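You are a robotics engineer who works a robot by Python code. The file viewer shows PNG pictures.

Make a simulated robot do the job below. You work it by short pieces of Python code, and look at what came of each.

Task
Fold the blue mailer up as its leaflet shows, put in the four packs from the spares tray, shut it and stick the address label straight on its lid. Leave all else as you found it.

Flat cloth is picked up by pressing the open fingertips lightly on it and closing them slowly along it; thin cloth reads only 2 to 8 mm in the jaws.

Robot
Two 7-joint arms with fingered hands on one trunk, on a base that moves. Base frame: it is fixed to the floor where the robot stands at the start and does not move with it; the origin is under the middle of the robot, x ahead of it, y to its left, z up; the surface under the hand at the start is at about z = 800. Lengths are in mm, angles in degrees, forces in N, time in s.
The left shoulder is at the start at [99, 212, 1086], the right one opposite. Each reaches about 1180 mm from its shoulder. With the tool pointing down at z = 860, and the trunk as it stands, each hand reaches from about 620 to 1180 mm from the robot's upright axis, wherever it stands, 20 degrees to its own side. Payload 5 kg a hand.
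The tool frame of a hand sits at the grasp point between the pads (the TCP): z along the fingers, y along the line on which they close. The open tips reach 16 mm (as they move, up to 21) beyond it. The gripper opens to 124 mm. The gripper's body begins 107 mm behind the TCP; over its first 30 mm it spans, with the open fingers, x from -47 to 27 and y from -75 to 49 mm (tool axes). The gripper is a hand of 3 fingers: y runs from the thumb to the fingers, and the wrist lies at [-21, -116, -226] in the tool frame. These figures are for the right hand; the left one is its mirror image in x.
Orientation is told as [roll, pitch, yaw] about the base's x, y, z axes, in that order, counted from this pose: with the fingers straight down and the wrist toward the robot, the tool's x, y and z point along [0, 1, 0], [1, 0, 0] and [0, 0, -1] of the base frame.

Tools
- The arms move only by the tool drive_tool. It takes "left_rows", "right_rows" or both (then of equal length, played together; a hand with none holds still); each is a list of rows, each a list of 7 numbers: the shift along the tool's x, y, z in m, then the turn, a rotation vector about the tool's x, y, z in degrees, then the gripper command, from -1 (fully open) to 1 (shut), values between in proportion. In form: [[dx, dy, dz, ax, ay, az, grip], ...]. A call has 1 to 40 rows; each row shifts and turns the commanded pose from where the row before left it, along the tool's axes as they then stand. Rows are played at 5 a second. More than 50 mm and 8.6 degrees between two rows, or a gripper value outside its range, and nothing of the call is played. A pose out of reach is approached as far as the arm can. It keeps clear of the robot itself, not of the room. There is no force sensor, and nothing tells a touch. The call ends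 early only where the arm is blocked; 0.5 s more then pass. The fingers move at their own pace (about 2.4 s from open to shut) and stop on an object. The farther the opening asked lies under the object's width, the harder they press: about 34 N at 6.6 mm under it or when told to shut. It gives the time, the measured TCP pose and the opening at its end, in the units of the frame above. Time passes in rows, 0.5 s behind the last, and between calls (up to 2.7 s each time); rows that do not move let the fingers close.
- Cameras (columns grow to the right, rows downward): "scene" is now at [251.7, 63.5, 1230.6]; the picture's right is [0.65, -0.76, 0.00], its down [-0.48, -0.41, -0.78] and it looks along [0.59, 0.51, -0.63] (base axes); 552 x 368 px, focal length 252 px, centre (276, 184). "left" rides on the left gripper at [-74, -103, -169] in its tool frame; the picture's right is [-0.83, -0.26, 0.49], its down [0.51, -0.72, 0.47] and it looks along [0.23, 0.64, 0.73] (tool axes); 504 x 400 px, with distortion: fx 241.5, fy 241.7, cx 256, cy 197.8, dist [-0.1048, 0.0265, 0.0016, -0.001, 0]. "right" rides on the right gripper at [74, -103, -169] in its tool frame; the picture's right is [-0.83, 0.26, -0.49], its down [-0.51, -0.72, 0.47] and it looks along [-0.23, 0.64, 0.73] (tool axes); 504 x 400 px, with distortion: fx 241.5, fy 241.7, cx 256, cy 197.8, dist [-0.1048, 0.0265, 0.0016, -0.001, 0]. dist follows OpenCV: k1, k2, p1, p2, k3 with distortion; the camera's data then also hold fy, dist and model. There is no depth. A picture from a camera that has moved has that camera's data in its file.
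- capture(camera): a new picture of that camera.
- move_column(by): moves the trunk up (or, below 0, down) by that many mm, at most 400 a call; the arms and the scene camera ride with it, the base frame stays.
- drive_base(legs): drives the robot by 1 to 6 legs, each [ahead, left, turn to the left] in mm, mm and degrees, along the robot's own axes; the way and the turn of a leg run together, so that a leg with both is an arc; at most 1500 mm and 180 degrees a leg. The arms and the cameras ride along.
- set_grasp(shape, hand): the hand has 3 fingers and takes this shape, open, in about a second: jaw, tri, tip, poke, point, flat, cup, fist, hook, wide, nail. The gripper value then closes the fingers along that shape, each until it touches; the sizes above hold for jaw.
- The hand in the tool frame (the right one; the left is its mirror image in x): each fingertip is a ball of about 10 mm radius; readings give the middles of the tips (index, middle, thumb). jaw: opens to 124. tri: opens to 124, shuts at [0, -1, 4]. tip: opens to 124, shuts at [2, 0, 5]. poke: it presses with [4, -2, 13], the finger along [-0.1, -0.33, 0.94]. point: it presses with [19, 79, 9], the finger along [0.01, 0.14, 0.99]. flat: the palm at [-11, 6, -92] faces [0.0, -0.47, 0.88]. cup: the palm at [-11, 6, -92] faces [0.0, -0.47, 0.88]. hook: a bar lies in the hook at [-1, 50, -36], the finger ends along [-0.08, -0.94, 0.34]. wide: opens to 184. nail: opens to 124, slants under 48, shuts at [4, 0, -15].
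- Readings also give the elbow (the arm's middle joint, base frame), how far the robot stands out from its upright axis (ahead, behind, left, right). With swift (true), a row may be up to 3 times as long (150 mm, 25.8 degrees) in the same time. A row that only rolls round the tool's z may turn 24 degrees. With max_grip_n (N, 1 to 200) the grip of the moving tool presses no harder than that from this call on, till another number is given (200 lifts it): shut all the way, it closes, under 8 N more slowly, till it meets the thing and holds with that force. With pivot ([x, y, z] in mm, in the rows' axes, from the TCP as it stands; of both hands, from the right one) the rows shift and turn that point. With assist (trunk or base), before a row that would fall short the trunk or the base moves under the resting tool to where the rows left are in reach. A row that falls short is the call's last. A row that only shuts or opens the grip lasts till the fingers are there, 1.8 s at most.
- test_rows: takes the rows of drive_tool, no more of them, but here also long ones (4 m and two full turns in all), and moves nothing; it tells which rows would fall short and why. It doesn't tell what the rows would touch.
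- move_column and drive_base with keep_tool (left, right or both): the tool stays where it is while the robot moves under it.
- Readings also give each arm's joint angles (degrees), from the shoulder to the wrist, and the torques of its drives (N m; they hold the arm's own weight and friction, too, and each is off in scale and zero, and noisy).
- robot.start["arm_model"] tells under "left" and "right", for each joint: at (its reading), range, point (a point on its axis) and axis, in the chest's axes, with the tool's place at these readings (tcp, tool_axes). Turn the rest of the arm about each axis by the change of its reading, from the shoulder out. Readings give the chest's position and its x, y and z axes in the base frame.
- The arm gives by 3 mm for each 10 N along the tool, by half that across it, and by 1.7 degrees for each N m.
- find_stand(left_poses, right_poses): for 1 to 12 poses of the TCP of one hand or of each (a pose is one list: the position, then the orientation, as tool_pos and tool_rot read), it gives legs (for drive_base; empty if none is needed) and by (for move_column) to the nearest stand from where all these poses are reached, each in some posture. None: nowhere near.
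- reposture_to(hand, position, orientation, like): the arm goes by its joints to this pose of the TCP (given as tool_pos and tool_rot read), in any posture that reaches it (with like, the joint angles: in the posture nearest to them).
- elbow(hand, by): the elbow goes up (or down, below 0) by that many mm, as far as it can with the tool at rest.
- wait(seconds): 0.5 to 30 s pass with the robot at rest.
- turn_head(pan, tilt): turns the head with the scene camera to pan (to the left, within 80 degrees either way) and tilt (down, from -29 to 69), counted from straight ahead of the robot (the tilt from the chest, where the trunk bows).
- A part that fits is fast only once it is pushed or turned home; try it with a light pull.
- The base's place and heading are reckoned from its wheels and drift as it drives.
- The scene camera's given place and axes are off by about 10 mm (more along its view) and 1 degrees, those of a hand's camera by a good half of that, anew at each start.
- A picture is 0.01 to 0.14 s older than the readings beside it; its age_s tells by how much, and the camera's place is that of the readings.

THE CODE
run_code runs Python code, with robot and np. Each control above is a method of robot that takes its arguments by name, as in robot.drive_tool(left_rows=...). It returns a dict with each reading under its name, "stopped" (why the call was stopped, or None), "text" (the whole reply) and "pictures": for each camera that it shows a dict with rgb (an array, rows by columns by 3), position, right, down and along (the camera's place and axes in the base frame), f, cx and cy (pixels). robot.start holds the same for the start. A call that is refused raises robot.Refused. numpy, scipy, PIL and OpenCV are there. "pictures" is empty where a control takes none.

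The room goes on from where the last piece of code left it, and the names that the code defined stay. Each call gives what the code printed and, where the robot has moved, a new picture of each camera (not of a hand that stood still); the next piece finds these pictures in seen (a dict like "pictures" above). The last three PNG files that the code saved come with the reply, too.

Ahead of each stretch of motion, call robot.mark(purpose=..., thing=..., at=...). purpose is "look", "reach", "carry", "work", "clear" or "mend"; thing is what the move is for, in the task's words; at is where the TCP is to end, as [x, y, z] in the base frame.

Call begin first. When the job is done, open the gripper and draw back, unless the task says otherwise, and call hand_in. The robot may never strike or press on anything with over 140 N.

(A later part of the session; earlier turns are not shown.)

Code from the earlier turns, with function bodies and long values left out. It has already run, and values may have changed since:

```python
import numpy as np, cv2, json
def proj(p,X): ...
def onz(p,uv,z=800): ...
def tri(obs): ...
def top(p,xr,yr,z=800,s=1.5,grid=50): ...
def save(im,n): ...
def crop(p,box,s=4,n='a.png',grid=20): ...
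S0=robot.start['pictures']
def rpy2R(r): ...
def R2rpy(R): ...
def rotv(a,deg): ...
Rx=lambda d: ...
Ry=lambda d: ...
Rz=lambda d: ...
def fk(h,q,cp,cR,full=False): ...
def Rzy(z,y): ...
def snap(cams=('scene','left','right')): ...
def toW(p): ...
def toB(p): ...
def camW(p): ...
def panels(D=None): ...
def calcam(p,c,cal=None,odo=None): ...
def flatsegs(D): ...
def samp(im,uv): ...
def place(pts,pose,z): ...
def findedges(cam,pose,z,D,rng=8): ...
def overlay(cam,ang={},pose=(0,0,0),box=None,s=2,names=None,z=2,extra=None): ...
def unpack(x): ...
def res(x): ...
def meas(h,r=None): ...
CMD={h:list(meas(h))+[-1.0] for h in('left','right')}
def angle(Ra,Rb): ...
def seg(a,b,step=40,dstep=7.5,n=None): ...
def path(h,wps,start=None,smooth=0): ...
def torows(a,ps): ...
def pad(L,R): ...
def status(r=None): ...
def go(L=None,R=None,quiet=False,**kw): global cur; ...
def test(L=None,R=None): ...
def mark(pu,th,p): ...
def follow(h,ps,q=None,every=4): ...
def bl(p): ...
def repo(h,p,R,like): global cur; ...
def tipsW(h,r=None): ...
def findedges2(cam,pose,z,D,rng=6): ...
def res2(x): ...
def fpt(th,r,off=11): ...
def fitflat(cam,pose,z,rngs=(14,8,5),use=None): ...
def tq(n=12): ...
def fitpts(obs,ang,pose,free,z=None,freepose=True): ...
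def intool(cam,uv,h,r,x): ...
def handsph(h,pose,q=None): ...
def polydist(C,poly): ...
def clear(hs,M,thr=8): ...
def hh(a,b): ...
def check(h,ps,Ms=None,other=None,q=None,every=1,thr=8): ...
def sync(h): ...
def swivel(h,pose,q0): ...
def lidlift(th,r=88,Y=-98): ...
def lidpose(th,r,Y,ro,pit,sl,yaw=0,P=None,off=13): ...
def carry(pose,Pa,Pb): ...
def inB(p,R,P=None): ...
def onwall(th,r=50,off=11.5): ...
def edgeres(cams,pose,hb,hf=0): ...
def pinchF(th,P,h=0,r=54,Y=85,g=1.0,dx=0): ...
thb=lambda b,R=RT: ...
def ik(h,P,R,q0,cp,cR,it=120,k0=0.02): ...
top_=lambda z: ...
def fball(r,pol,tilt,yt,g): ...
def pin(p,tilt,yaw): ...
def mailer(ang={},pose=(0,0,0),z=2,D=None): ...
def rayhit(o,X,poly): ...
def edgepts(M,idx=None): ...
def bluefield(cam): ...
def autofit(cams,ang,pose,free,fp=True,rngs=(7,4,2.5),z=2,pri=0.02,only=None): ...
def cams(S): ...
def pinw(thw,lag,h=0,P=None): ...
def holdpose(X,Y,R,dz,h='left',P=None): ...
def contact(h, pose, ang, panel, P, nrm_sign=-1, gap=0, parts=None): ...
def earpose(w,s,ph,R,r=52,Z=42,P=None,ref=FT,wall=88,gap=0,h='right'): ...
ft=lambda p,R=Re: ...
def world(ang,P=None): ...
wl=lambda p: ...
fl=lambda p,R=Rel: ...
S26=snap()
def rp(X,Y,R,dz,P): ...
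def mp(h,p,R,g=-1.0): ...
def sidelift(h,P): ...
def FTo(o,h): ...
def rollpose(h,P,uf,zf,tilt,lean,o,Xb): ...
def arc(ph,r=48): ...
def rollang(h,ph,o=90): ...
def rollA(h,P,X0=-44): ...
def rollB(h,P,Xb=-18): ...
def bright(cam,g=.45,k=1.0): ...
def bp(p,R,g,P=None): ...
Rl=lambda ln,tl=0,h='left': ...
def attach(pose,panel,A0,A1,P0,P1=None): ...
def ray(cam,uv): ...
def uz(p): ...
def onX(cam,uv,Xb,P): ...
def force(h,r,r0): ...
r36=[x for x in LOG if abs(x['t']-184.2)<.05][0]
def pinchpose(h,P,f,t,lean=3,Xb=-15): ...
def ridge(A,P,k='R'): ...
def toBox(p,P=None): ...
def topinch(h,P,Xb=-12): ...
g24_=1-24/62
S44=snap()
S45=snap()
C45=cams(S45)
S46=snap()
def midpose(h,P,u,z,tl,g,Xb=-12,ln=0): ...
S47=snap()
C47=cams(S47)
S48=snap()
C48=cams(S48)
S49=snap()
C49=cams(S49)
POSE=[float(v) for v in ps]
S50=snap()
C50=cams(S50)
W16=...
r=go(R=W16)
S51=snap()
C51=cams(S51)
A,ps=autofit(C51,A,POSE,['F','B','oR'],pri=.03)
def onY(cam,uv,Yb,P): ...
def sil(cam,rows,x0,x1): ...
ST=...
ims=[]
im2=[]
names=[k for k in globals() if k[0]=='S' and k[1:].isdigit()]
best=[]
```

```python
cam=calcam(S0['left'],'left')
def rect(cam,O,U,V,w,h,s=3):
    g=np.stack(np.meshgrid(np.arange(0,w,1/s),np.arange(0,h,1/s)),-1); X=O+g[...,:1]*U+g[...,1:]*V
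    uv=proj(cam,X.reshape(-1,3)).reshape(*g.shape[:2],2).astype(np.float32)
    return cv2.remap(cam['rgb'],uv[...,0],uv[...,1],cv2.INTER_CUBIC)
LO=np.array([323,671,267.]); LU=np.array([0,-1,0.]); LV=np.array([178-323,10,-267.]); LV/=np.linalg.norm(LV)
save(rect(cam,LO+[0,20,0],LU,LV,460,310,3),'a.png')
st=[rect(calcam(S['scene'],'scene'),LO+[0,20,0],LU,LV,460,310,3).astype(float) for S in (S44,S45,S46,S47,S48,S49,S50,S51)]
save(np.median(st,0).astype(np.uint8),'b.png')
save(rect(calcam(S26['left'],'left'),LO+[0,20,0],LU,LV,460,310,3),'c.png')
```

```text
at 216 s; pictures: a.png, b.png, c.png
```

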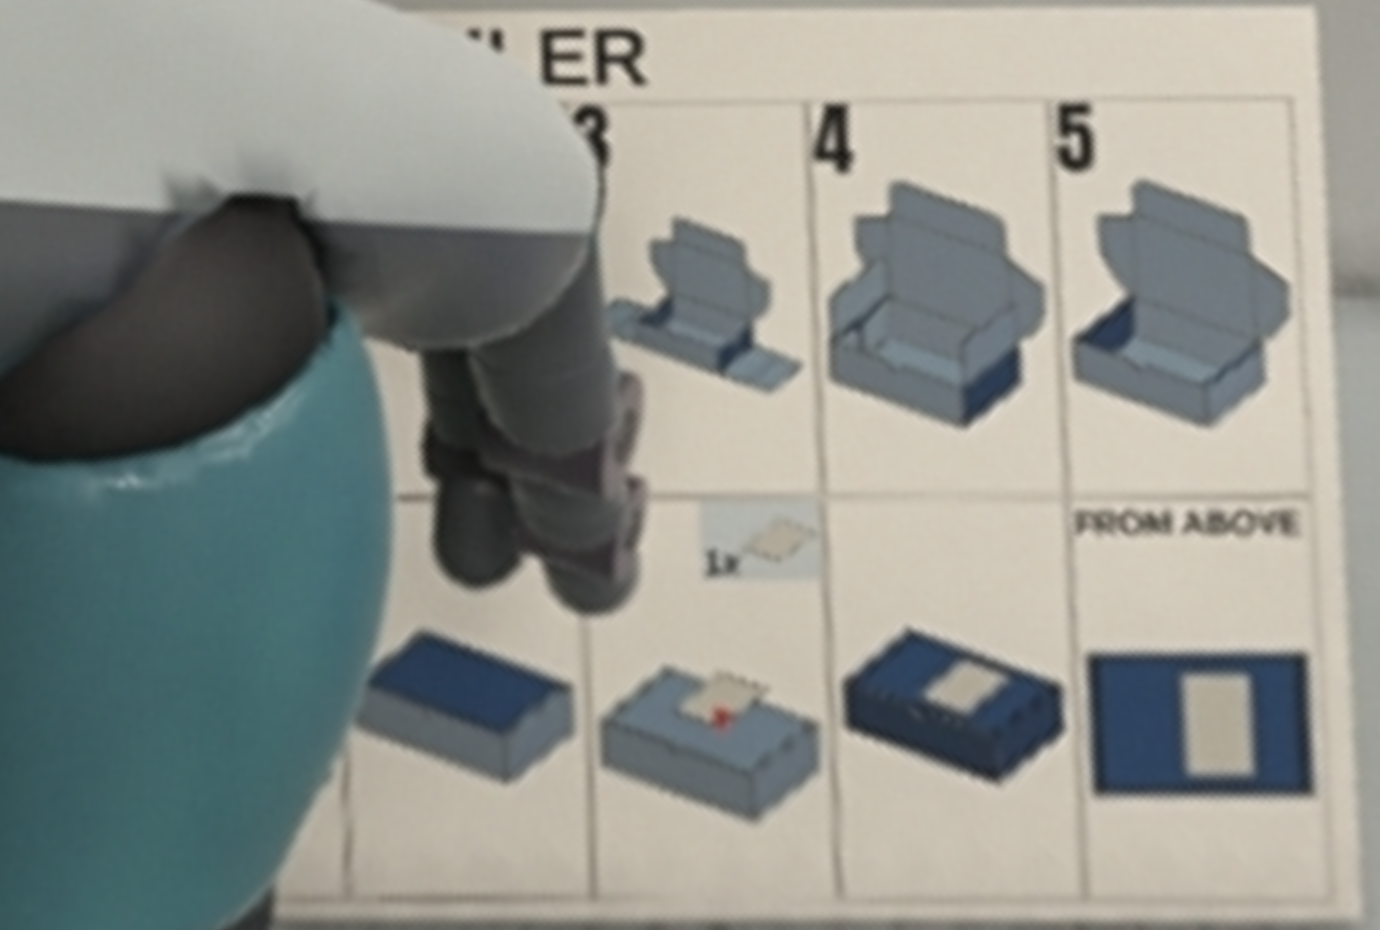

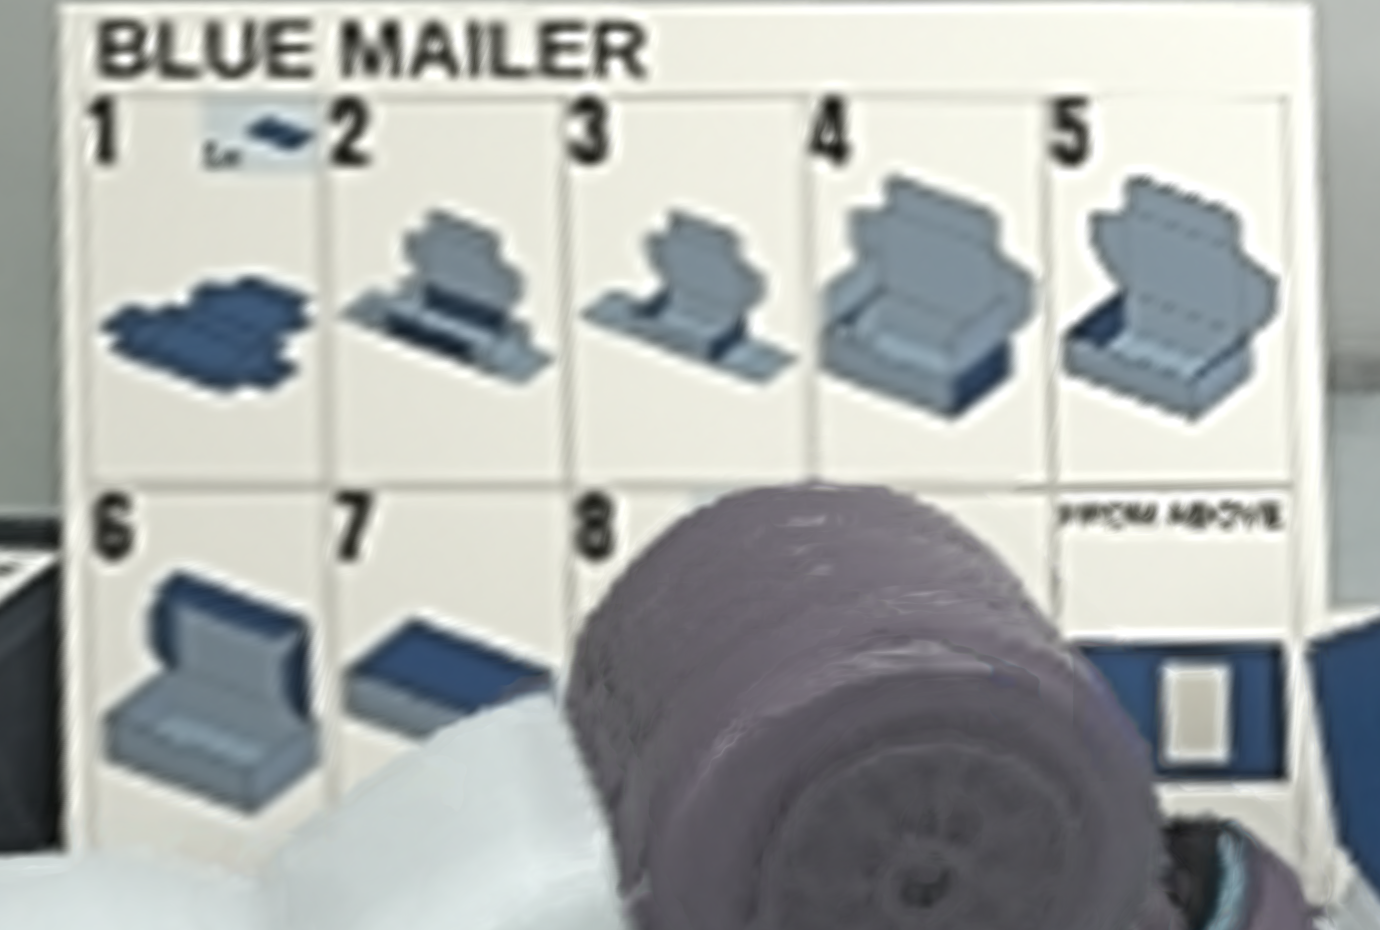

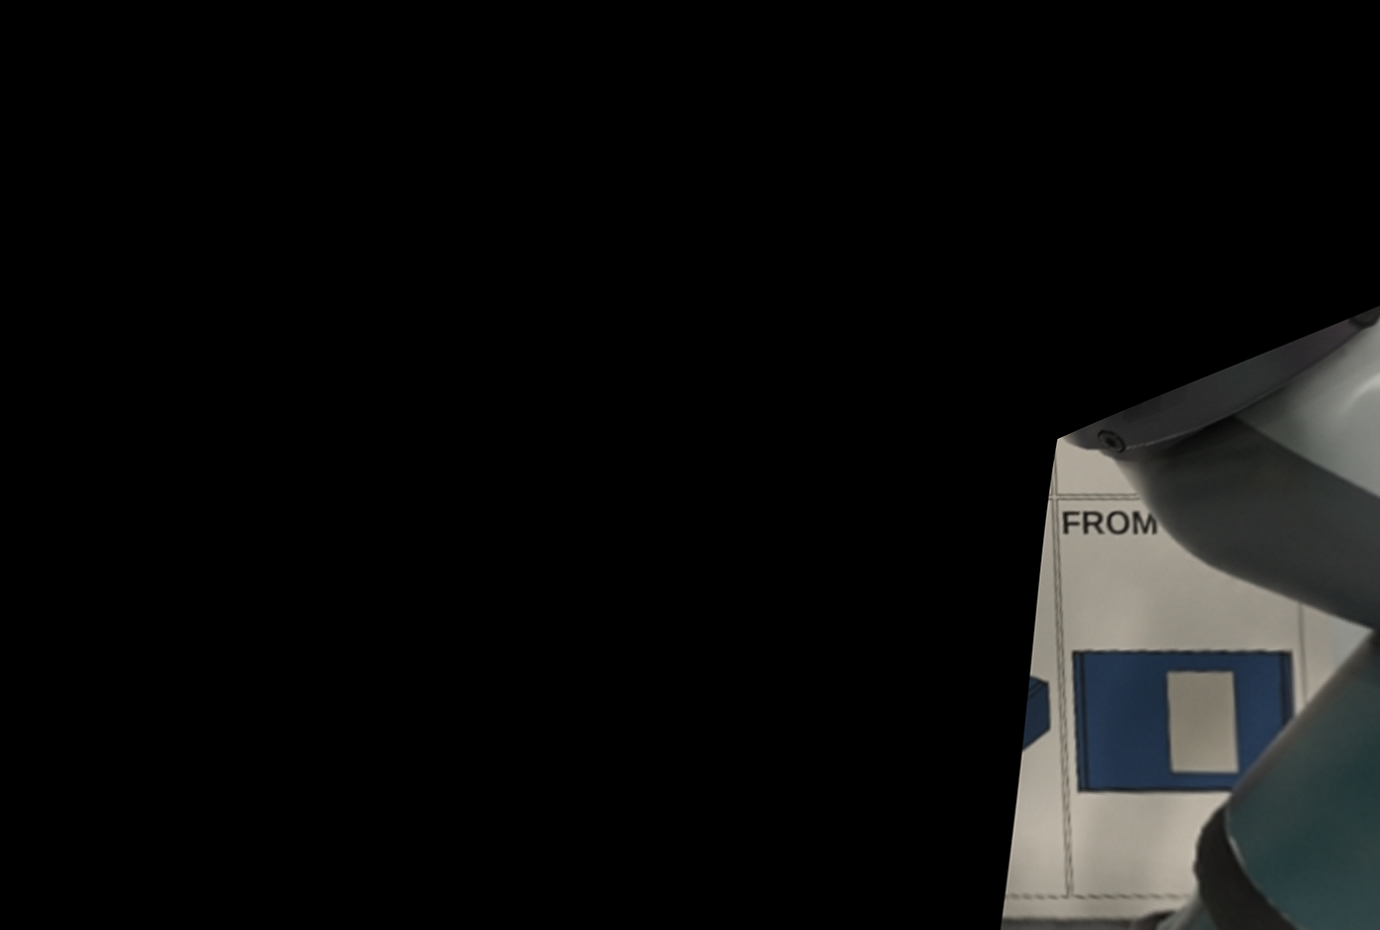

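```python
POSE=[-69.8,21.5,-0.9]
def seat(h,P,Xb=-10,z=31):
    L=[(11,z+10,3,1-38/62),(12,z+2,6,1-32/62),(9.5,z,8,1-24/62),(6,z,8,1-16/62),(4,z,8,1-8/62)]+[(4,z,8,1.0)]*4+[(4,z-2,3,1.0),(4,z-4,-2,1.0),(4.5,z-6,-7,1.0),(5,z-8,-12,1.0)]+[(5,z-8,-12,1.0)]*2
    return [midpose(h,P,u,zz,tl,g,Xb) for u,zz,tl,g in L]
W17=seat('right',POSE)
mark('mend','blue mailer right inner wall',W17[-1][0])
r=go(R=W17)
S52=snap(); C52=cams(S52)
print(toBox(tipsW('right')),r['right_fingertips'],force('right',r,r36).round(0))
A,ps=autofit(C52,A,POSE,['F','B','oR'],pri=.03)
crop(bright(C52[1],.45,3),(160,60,250,170),9,'a.png',grid=10)
crop(bright(C52[0],.5,2),(285,155,330,230),12,'b.png',grid=10)
crop(bright(C52[2],.6,1.5),(130,150,400,370),4,'c.png')
```

```text
t 220.0 stopped None
left W [-105.6  137.    47.9] err [ 0.3 -0.9 -1.2] rot err [ 0.5  0.  -0. ] open 0.2 q [ 71.  44. -43. 117.  67. -79. -44.] elb [-433.  529.  151.]
right W [-84.  -96.1  33.1] err [ 1.1 -0.7  5.4] rot err [ 0.2 -0.2 -0.1] open 13.5 q [115.  44. -98. 102.  99. -58. -36.] elb [-320. -515.  362.]
[[ -20.24 -106.76   27.61]
 [   2.16 -105.47   28.12]
 [ -12.59 -129.96   33.5 ]] [[7.9, 11.9, 3.1], [-14.5, 13.1, 2.4], [0.2, -12.0, 2.1]] [ -5. -11.  11.]
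n [215, 128, 97] med 0.32 [-72.13  23.27  -0.6 ] {'F': 92.6, 'B': 85.1, 'oR': 90.9}
at 220 s; pictures: scene, right, a.png, b.png, c.png
```

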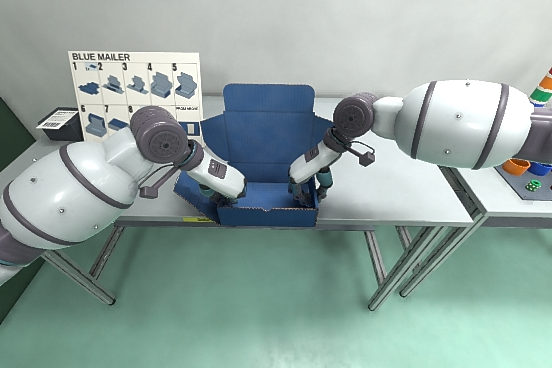

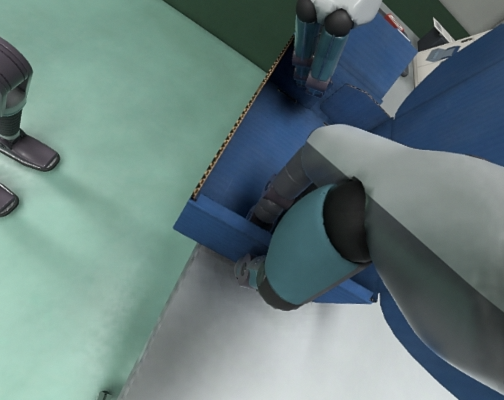

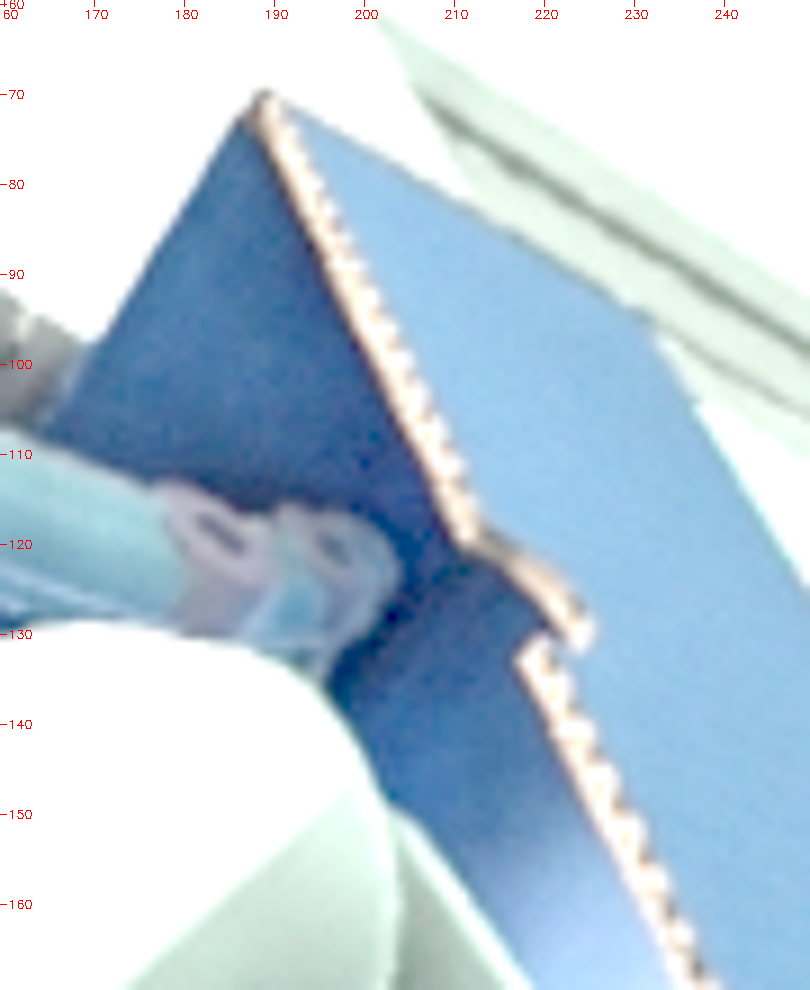

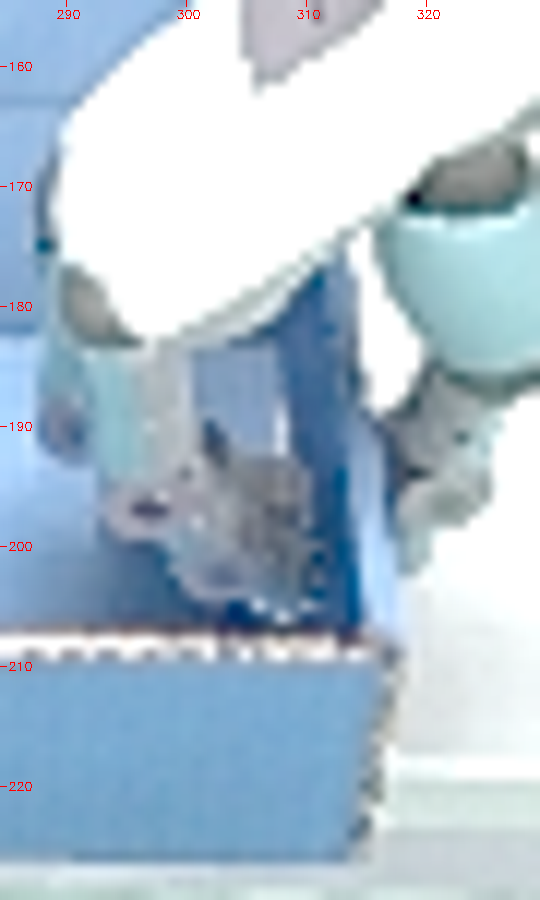

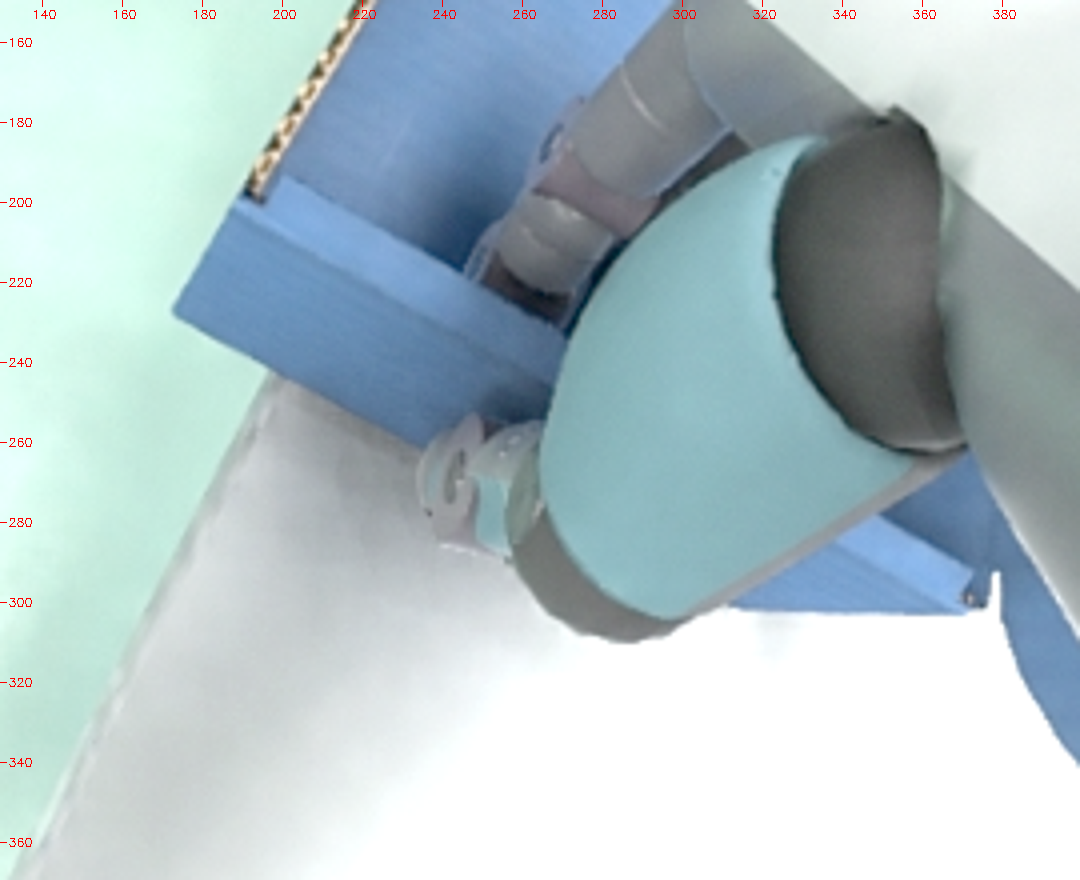

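```python
save(np.hstack([crop(bright(C[0],.8,1.6),(295,172,325,212),14,None,grid=10) for C in (C47,C50,C52)]),'a.png')
cur=robot.wait(seconds=6)
b=CMD['right']
r=go(R=[[b[0],b[1],1-30/62]]*3)
S53=snap(); C53=cams(S53)
print(toBox(tipsW('right')),r['right_fingertips'])
A,ps=autofit(C53,A,ps,['F','B','oR'],pri=.03)
crop(bright(C53[1],.45,3),(160,60,250,170),9,'b.png',grid=10)
crop(bright(C53[0],.6,1.6),(285,155,330,230),12,'c.png',grid=10)
```

```text
t 227.6 stopped None
left W [-104.6  137.9   48.2] err [ 1.4  0.  -0.9] rot err [ 0.4 -0.2  0. ] open 0.2 q [ 71.  44. -43. 117.  67. -79. -44.] elb [-428.  532.  146.]
right W [-84.2 -95.1  28.2] err [0.9 0.3 0.5] rot err [-0.  -0.2  0.1] open 32.8 q [115.  44. -98. 102.  98. -58. -36.] elb [-319. -514.  360.]
[[ -20.99  -93.07   17.61]
 [   2.8   -90.62   17.9 ]
 [ -12.71 -142.29   30.35]] [[8.4, 25.4, 5.4], [-15.4, 27.7, 4.7], [0.2, -25.4, 3.2]]
n [211, 133, 96] med 0.39 [-70.21  20.93  -0.61] {'F': 91.8, 'B': 85.3, 'oR': 88.3}
at 228 s; pictures: scene, right, a.png, b.png, c.png
```

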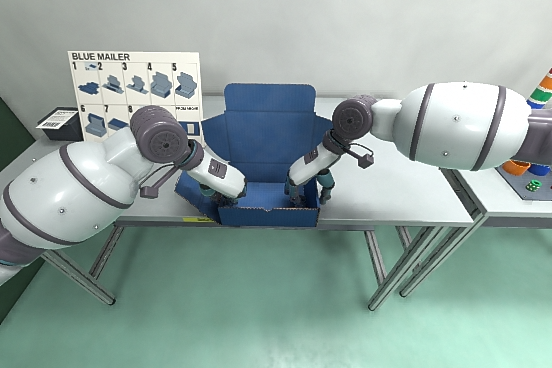

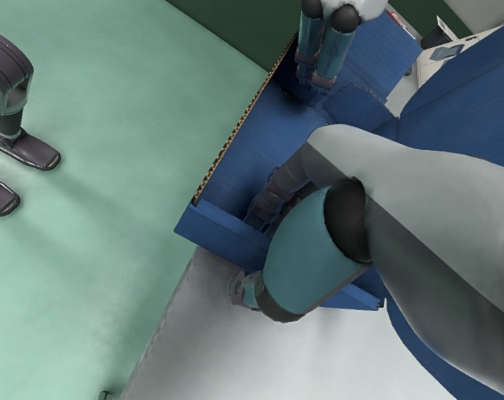

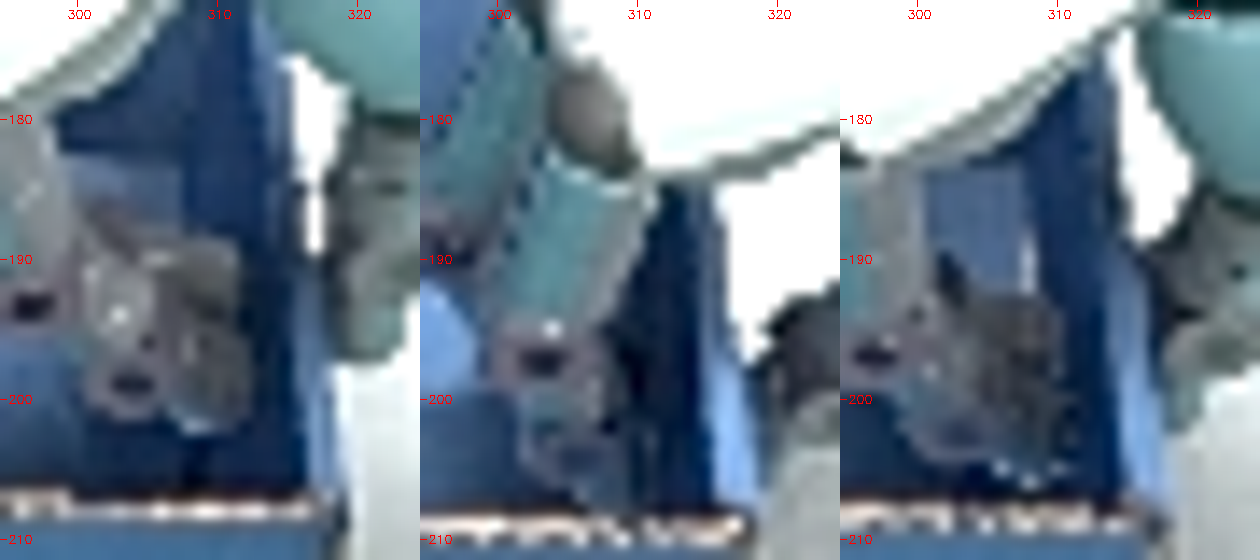

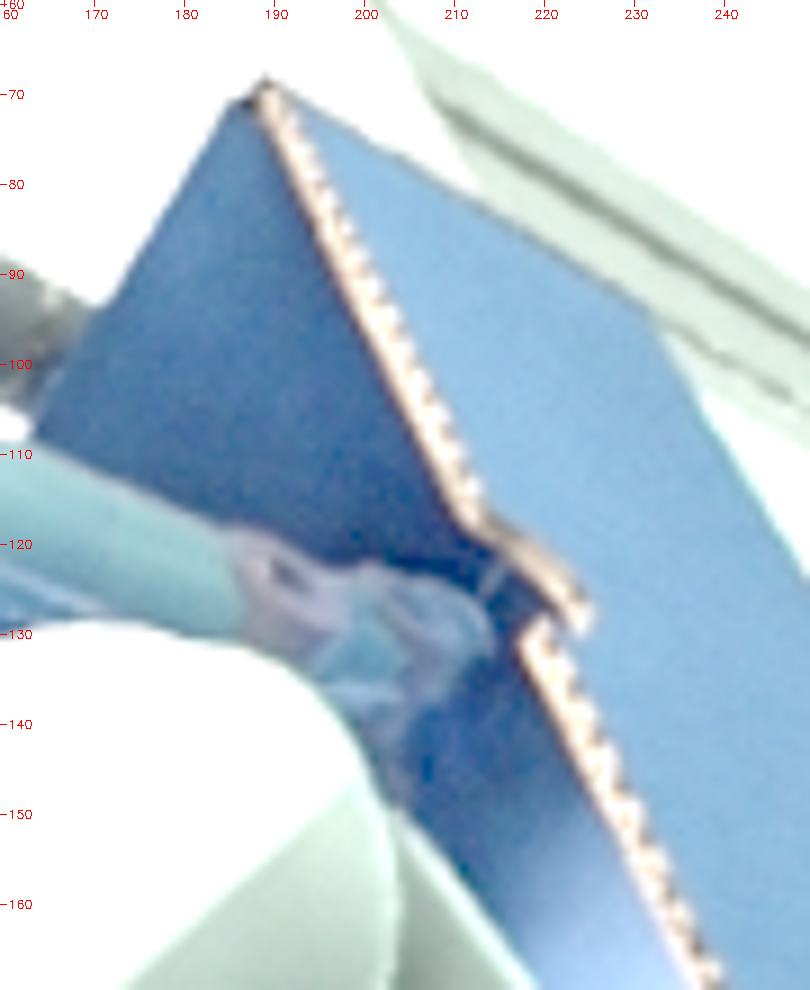

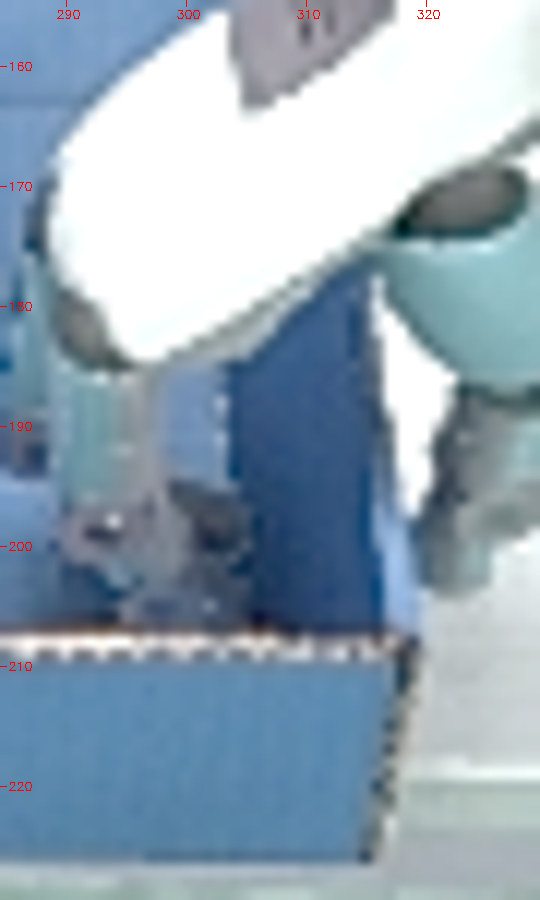

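```python
POSE=[float(v) for v in ps]
A,_=autofit(C53,{**A,'eBL':84},POSE,['eBL','oL','iL'],fp=False,pri=.03)
pm,Rm=meas('left'); print(toBox(pm))
pB=bp([38,122,52],Rl(19,-10),g24_)
WL=[[pm,CMD['left'][1],1-12/62],[pm+[0,1,1],CMD['left'][1],g24_],[pm+[0,2,2],CMD['left'][1],g24_]]
WL+=path('left',[(*pB,20)],start=WL[-1])
check('left',WL,world(A),handsph('right',[*meas('right'),1-15/62],cur['right_joint angles']))
WL+=[[pB[0],pB[1],1.0]]*3
WR_=[midpose('right',POSE,5,z,tl,g,-10) for z,tl,g in [(25,-8,1-22/62),(27,-3,1-15/62),(29,2,1-15/62),(31,7,1-15/62)]]
mark('mend','blue mailer back wall',pB[0])
r=go(L=WL,R=WR_)
S54=snap(); C54=cams(S54)
print(toBox(tipsW('right')),toBox(tipsW('left')))
A,ps=autofit(C54,{**A,'F':88},POSE,['F','B','oR'],pri=.03)
save(overlay(C54[0],A,ps,(190,120,360,240),6),'a.png')
crop(bright(C54[1],.45,2.5),(140,0,300,170),6,'b.png',grid=10)
```

```text
n [211, 132, 94] med 0.25 [-70.21  20.93  -0.61] {'eBL': 76.7, 'oL': 51.9, 'iL': 4.9}
[-35.61 116.56  48.2 ]
0 [ 79.  50. -54. 117.  71. -71. -42.]  27 F/idx:4 eFL/idx:7 eFL/thb:1 oL/thb:7 | hands mid/idx:97
1 [ 79.  50. -54. 117.  71. -71. -42.]  27 F/idx:4 eFL/thb:8 oL/thb:3 | hands mid/idx:96
2 [ 79.  50. -54. 117.  71. -72. -42.]  27 F/idx:5 oL/thb:3 | hands mid/idx:97
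3 [ 80.  49. -54. 114.  72. -72. -44.]  30 oL/thb:3 sL/thb:8 | hands mid/idx:97
4 [ 81.  47. -54. 111.  73. -72. -45.]  33 eBL/thb:-2 oL/thb:2 sL/thb:7 | hands mid/mid:96
5 [ 82.  46. -54. 108.  73. -72. -47.]  36 eBL/thb:-3 oL/thb:2 sL/thb:6 iL/thb:8 | hands mid/mid:98
6 [ 83.  45. -54. 106.  73. -72. -49.]  38 eBL/thb:2 oL/thb:1 sL/thb:6 iL/thb:7 | hands mid/mid:102
t 232.0 stopped None
left W [-29.6 142.1  51.6] err [ 1.3 -0.4 -0.4] rot err [ 0.3 -0.2  0.1] open 0.2 q [ 76.  40. -44. 106.  68. -79. -51.] elb [-393.  505.  154.]
right W [-85.5 -97.   36.1] err [-0.5  0.6  0.3] rot err [ 0.1 -0.1  0. ] open 14.7 q [106.  50. -90. 101. 114. -50. -54.] elb [-367. -556.  318.]
[[ -23.44  -99.75   34.14]
 [   0.87 -100.16   32.62]
 [ -14.23 -132.21   31.02]] [[ 31.12 117.15  43.49]
 [ 56.27 114.02  52.02]
 [ 40.2  133.33  50.73]]
n [235, 112, 145] med 0.45 [-70.24  23.05  -0.65] {'F': 88.0, 'B': 84.4, 'oR': 87.9}
at 232 s; pictures: scene, right, left, a.png, b.png
```

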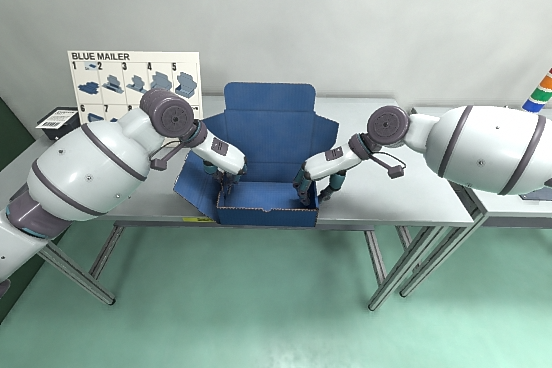

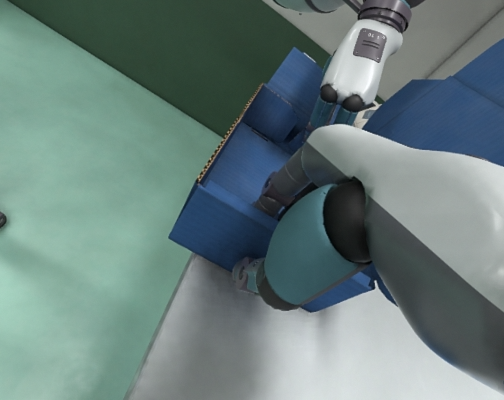

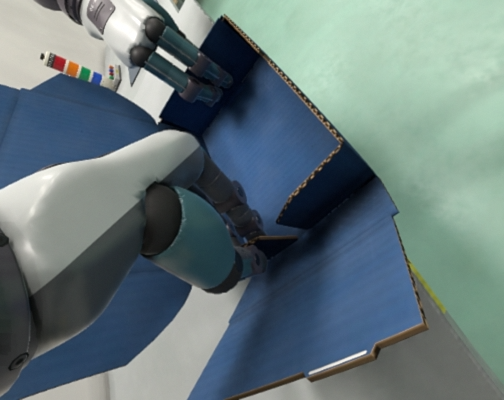

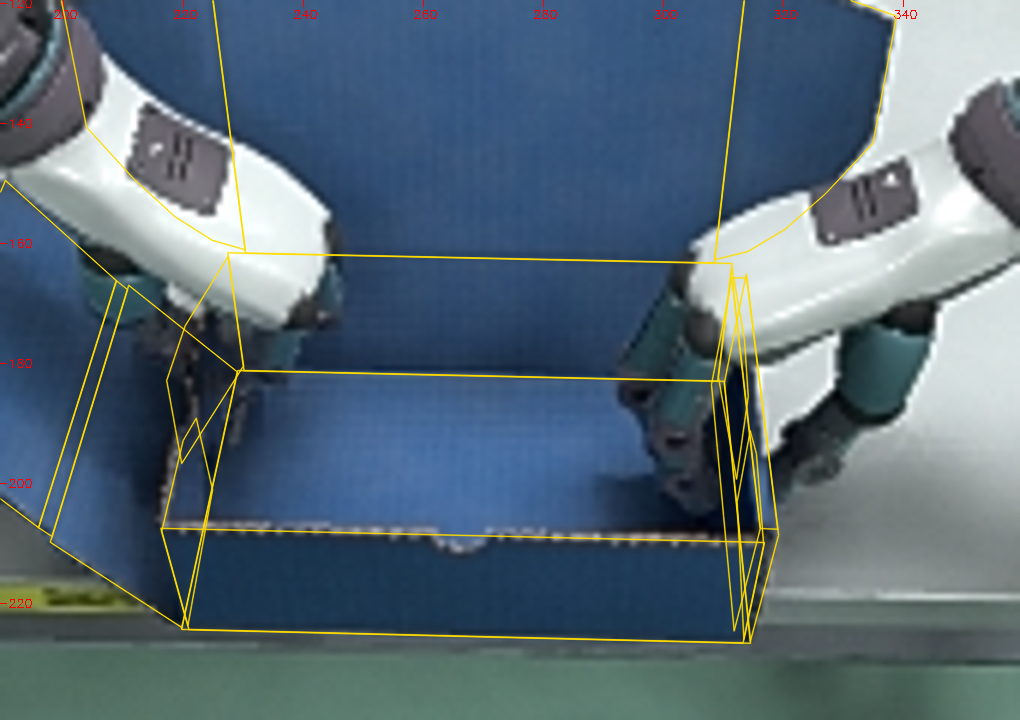

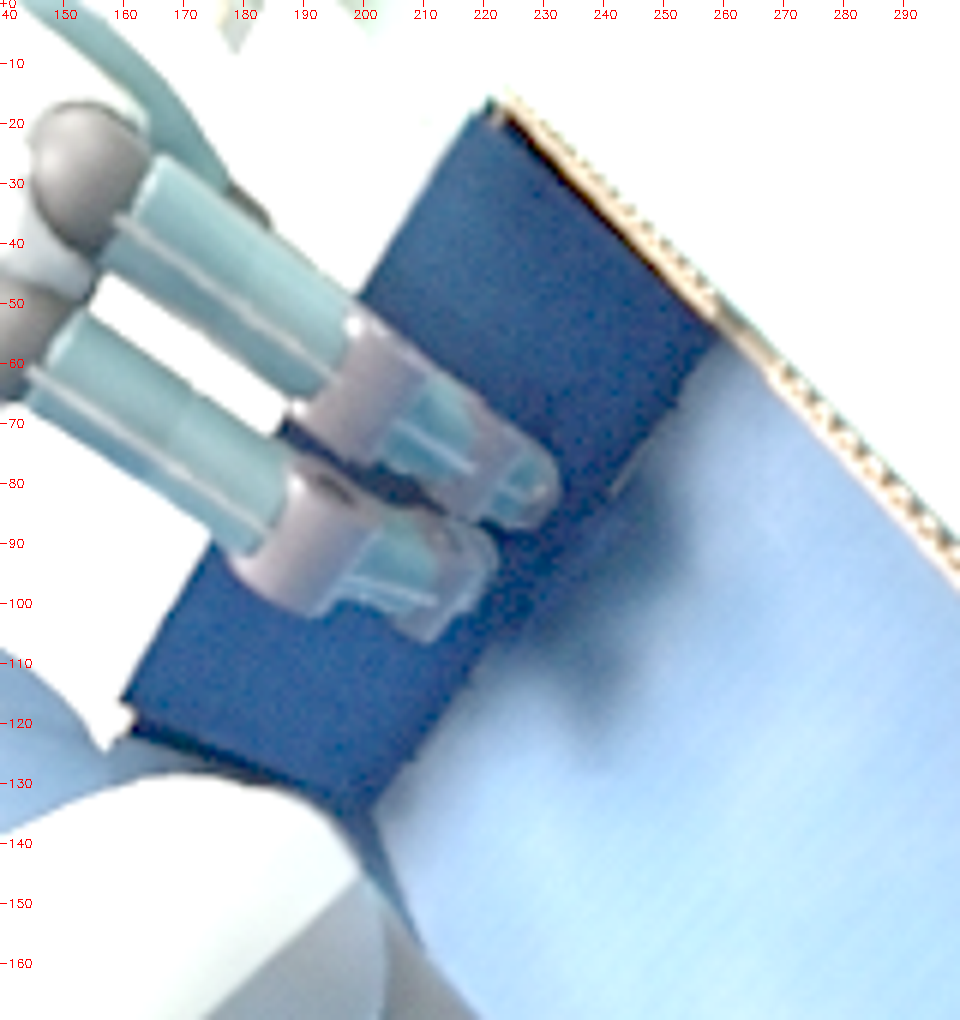

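```python
POSE=[float(v) for v in ps]
A1=dict(A); A1.update(B=84.6,eBL=85); a=list(CMD['left']); WL=[]
for u in (.33,.66,1):
    A2=dict(A1); A2.update(B=84.6+u*6,eBL=85+u*3); b=attach(a,'eBL',A1,A2,POSE); b[0]=b[0]+[0,0,-2*u]; WL.append(b)
WL.append([b[0]+[0,0,-2],b[1],1.0])
L=[(5,31,8,1-15/62)]*4+[(4,31,8,1.0)]*5+[(4,29,3,1.0),(4,27,-2,1.0),(4.5,24,-7,1.0),(5,21,-12,1.0),(5,19,-14,1.0)]+[(5,19,-14,1.0)]*2
WR_=[midpose('right',POSE,u,z,tl,g,-10) for u,z,tl,g in L]
mark('mend','blue mailer right inner wall',WR_[-1][0])
r=go(L=WL,R=WR_)
S55=snap(); C55=cams(S55)
print(toBox(tipsW('right')),r['right_fingertips'])
A,ps=autofit(C55,A2,POSE,['F','B','oR'],pri=.03)
crop(bright(C55[0],.7,1.6),(285,155,330,230),12,'a.png',grid=10)
crop(bright(C55[1],.45,2.5),(140,0,300,170),6,'b.png',grid=10)
crop(bright(C55[2],.6,1.5),(130,150,400,370),4,'c.png')
```

```text
t 235.3 stopped None
left W [-36.9 141.   43.7] err [-1.   0.8  0.3] rot err [ 0.3 -0.4 -0.3] open 0.2 q [ 72.  42. -44. 111.  61. -74. -48.] elb [-414.  517.  143.]
right W [-84.5 -91.   32.5] err [0.6 2.8 8.8] rot err [ 0.7 -0.3  0.1] open 9.9 q [ 116.   42. -100.  101.   98.  -58.  -35.] elb [-314. -509.  370.]
[[ -22.24 -104.58   27.82]
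 [   2.16 -104.81   28.52]
 [ -14.42 -127.81   32.54]] [[9.3, 10.4, 2.3], [-15.1, 10.0, 1.8], [1.5, -13.3, 3.1]]
n [220, 158, 100] med 0.51 [-69.41  26.86  -0.53] {'F': 86.7, 'B': 91.8, 'oR': 88.0}
at 235 s; pictures: scene, right, left, a.png, b.png, c.png
```

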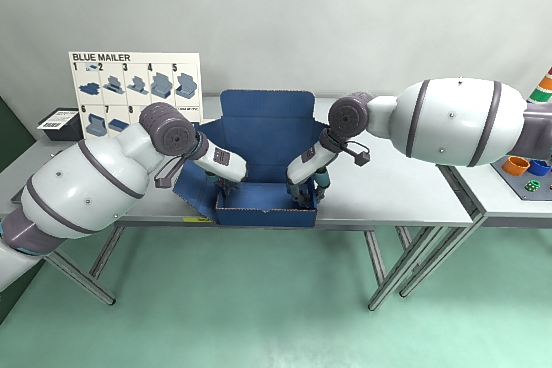

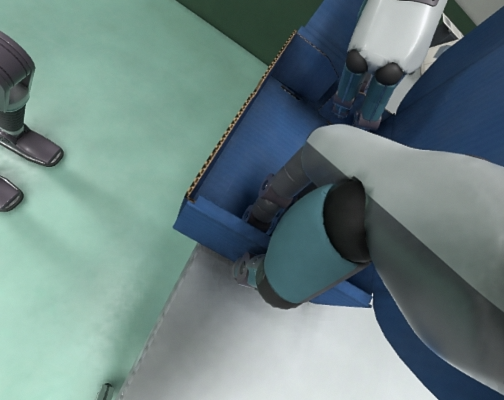

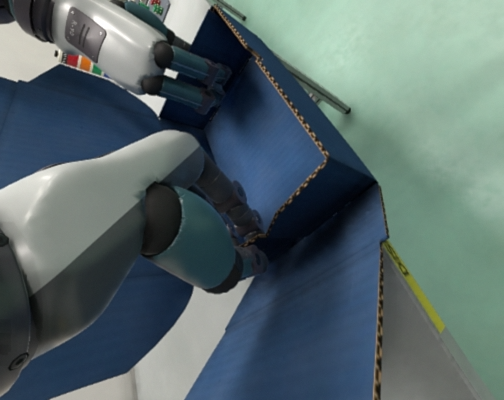

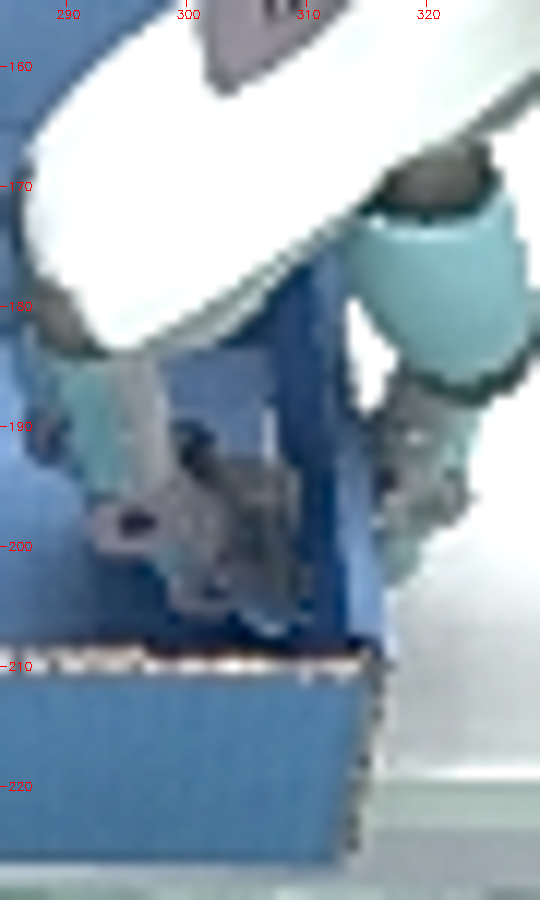

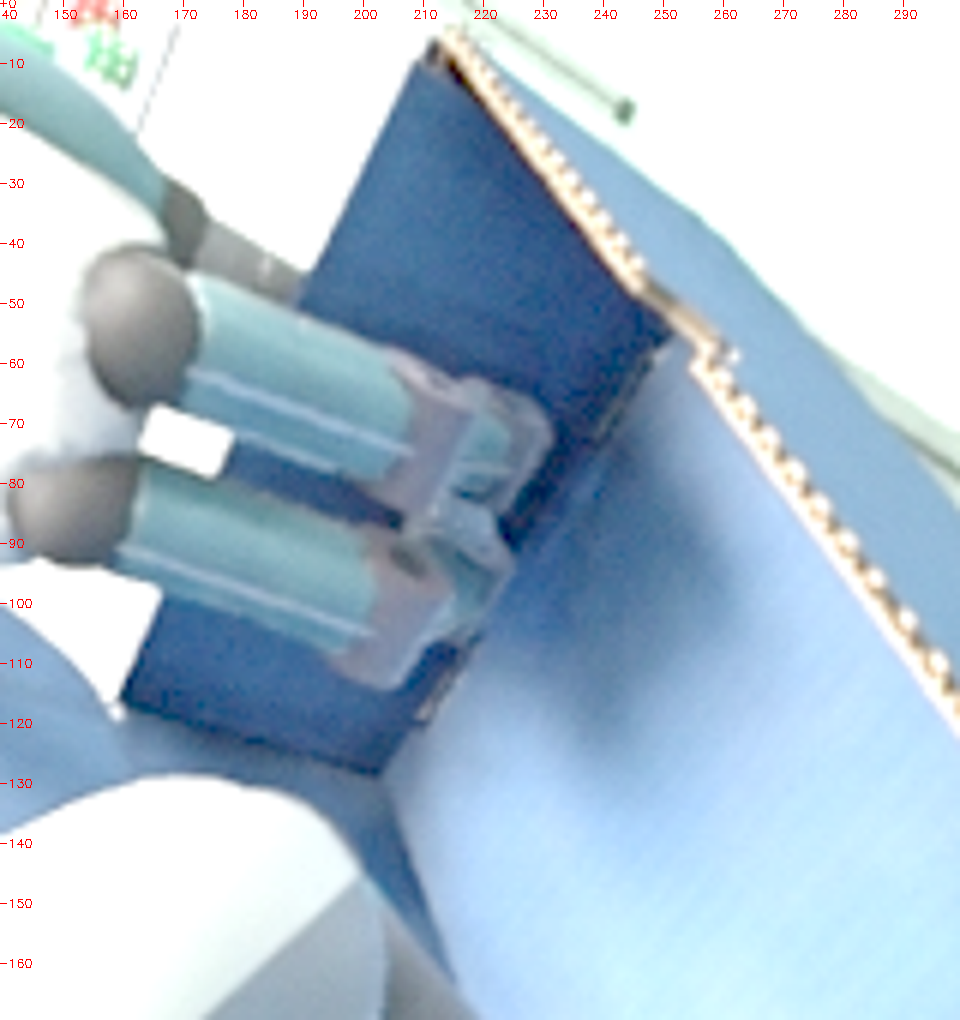

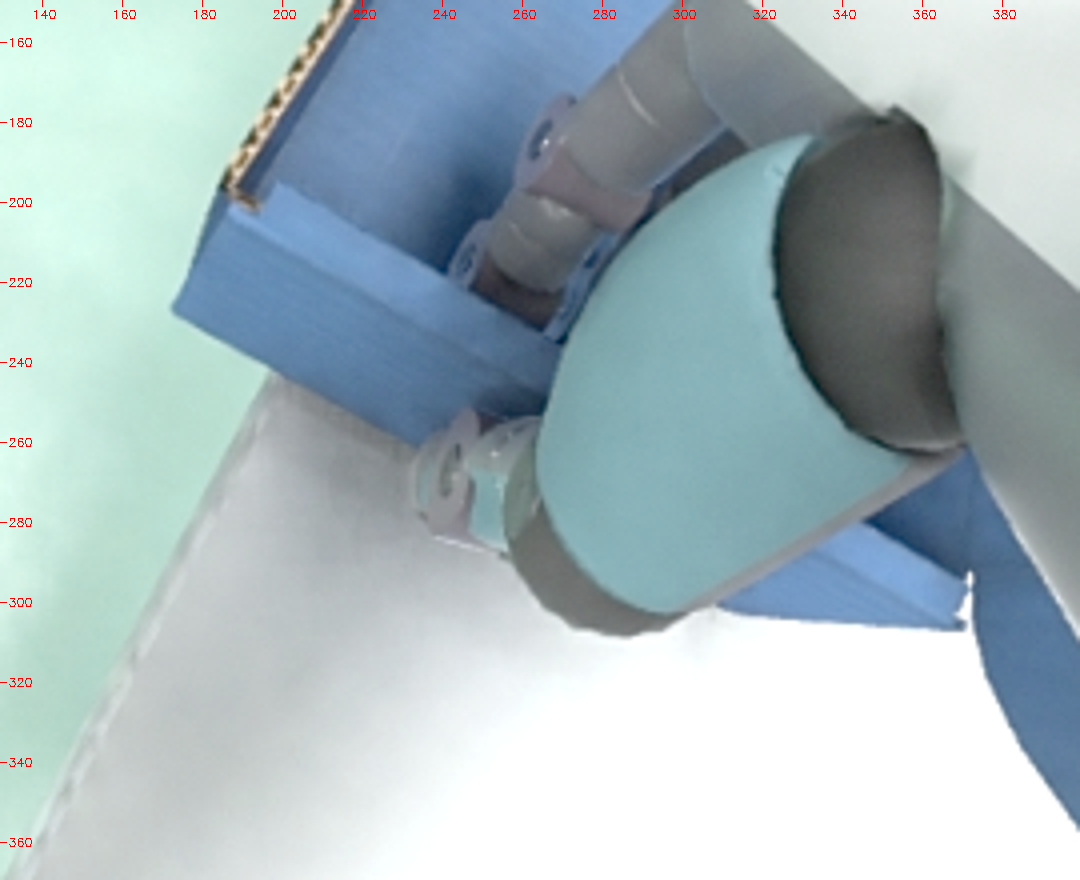

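```python
def stack(name,n=6):
    fr=[robot.capture(camera=name) for _ in range(n)]
    ps_=[f['pictures'][name] for f in fr]; c=dict(ps_[0]); c['rgb']=np.mean([p['rgb'] for p in ps_],0).round().astype(np.uint8); return calcam(c,name)
cl=stack('left'); cs=stack('scene')
save(np.hstack([crop(bright(C54[1],.6,3.5),(228,52,268,92),16,None,grid=10),crop(bright(cl,.6,3.5),(224,42,264,82),16,None,grid=10)]),'a.png')
save(np.hstack([crop(bright(C54[1],.6,3),(192,100,232,140),16,None,grid=10),crop(bright(cl,.6,3),(192,95,232,135),16,None,grid=10)]),'b.png')
A3=dict(A); A3.update(sR=90,iR=90)
save(overlay(bright(cl,.6,3),A3,ps,(150,0,270,140),8,names=['iR','base'],extra=[inB([x,-116.1,3.5],np.eye(3),ps)[0] for x in(-56,-25,25,56)]),'c.png')
```

```text
at 235 s; pictures: a.png, b.png, c.png
```

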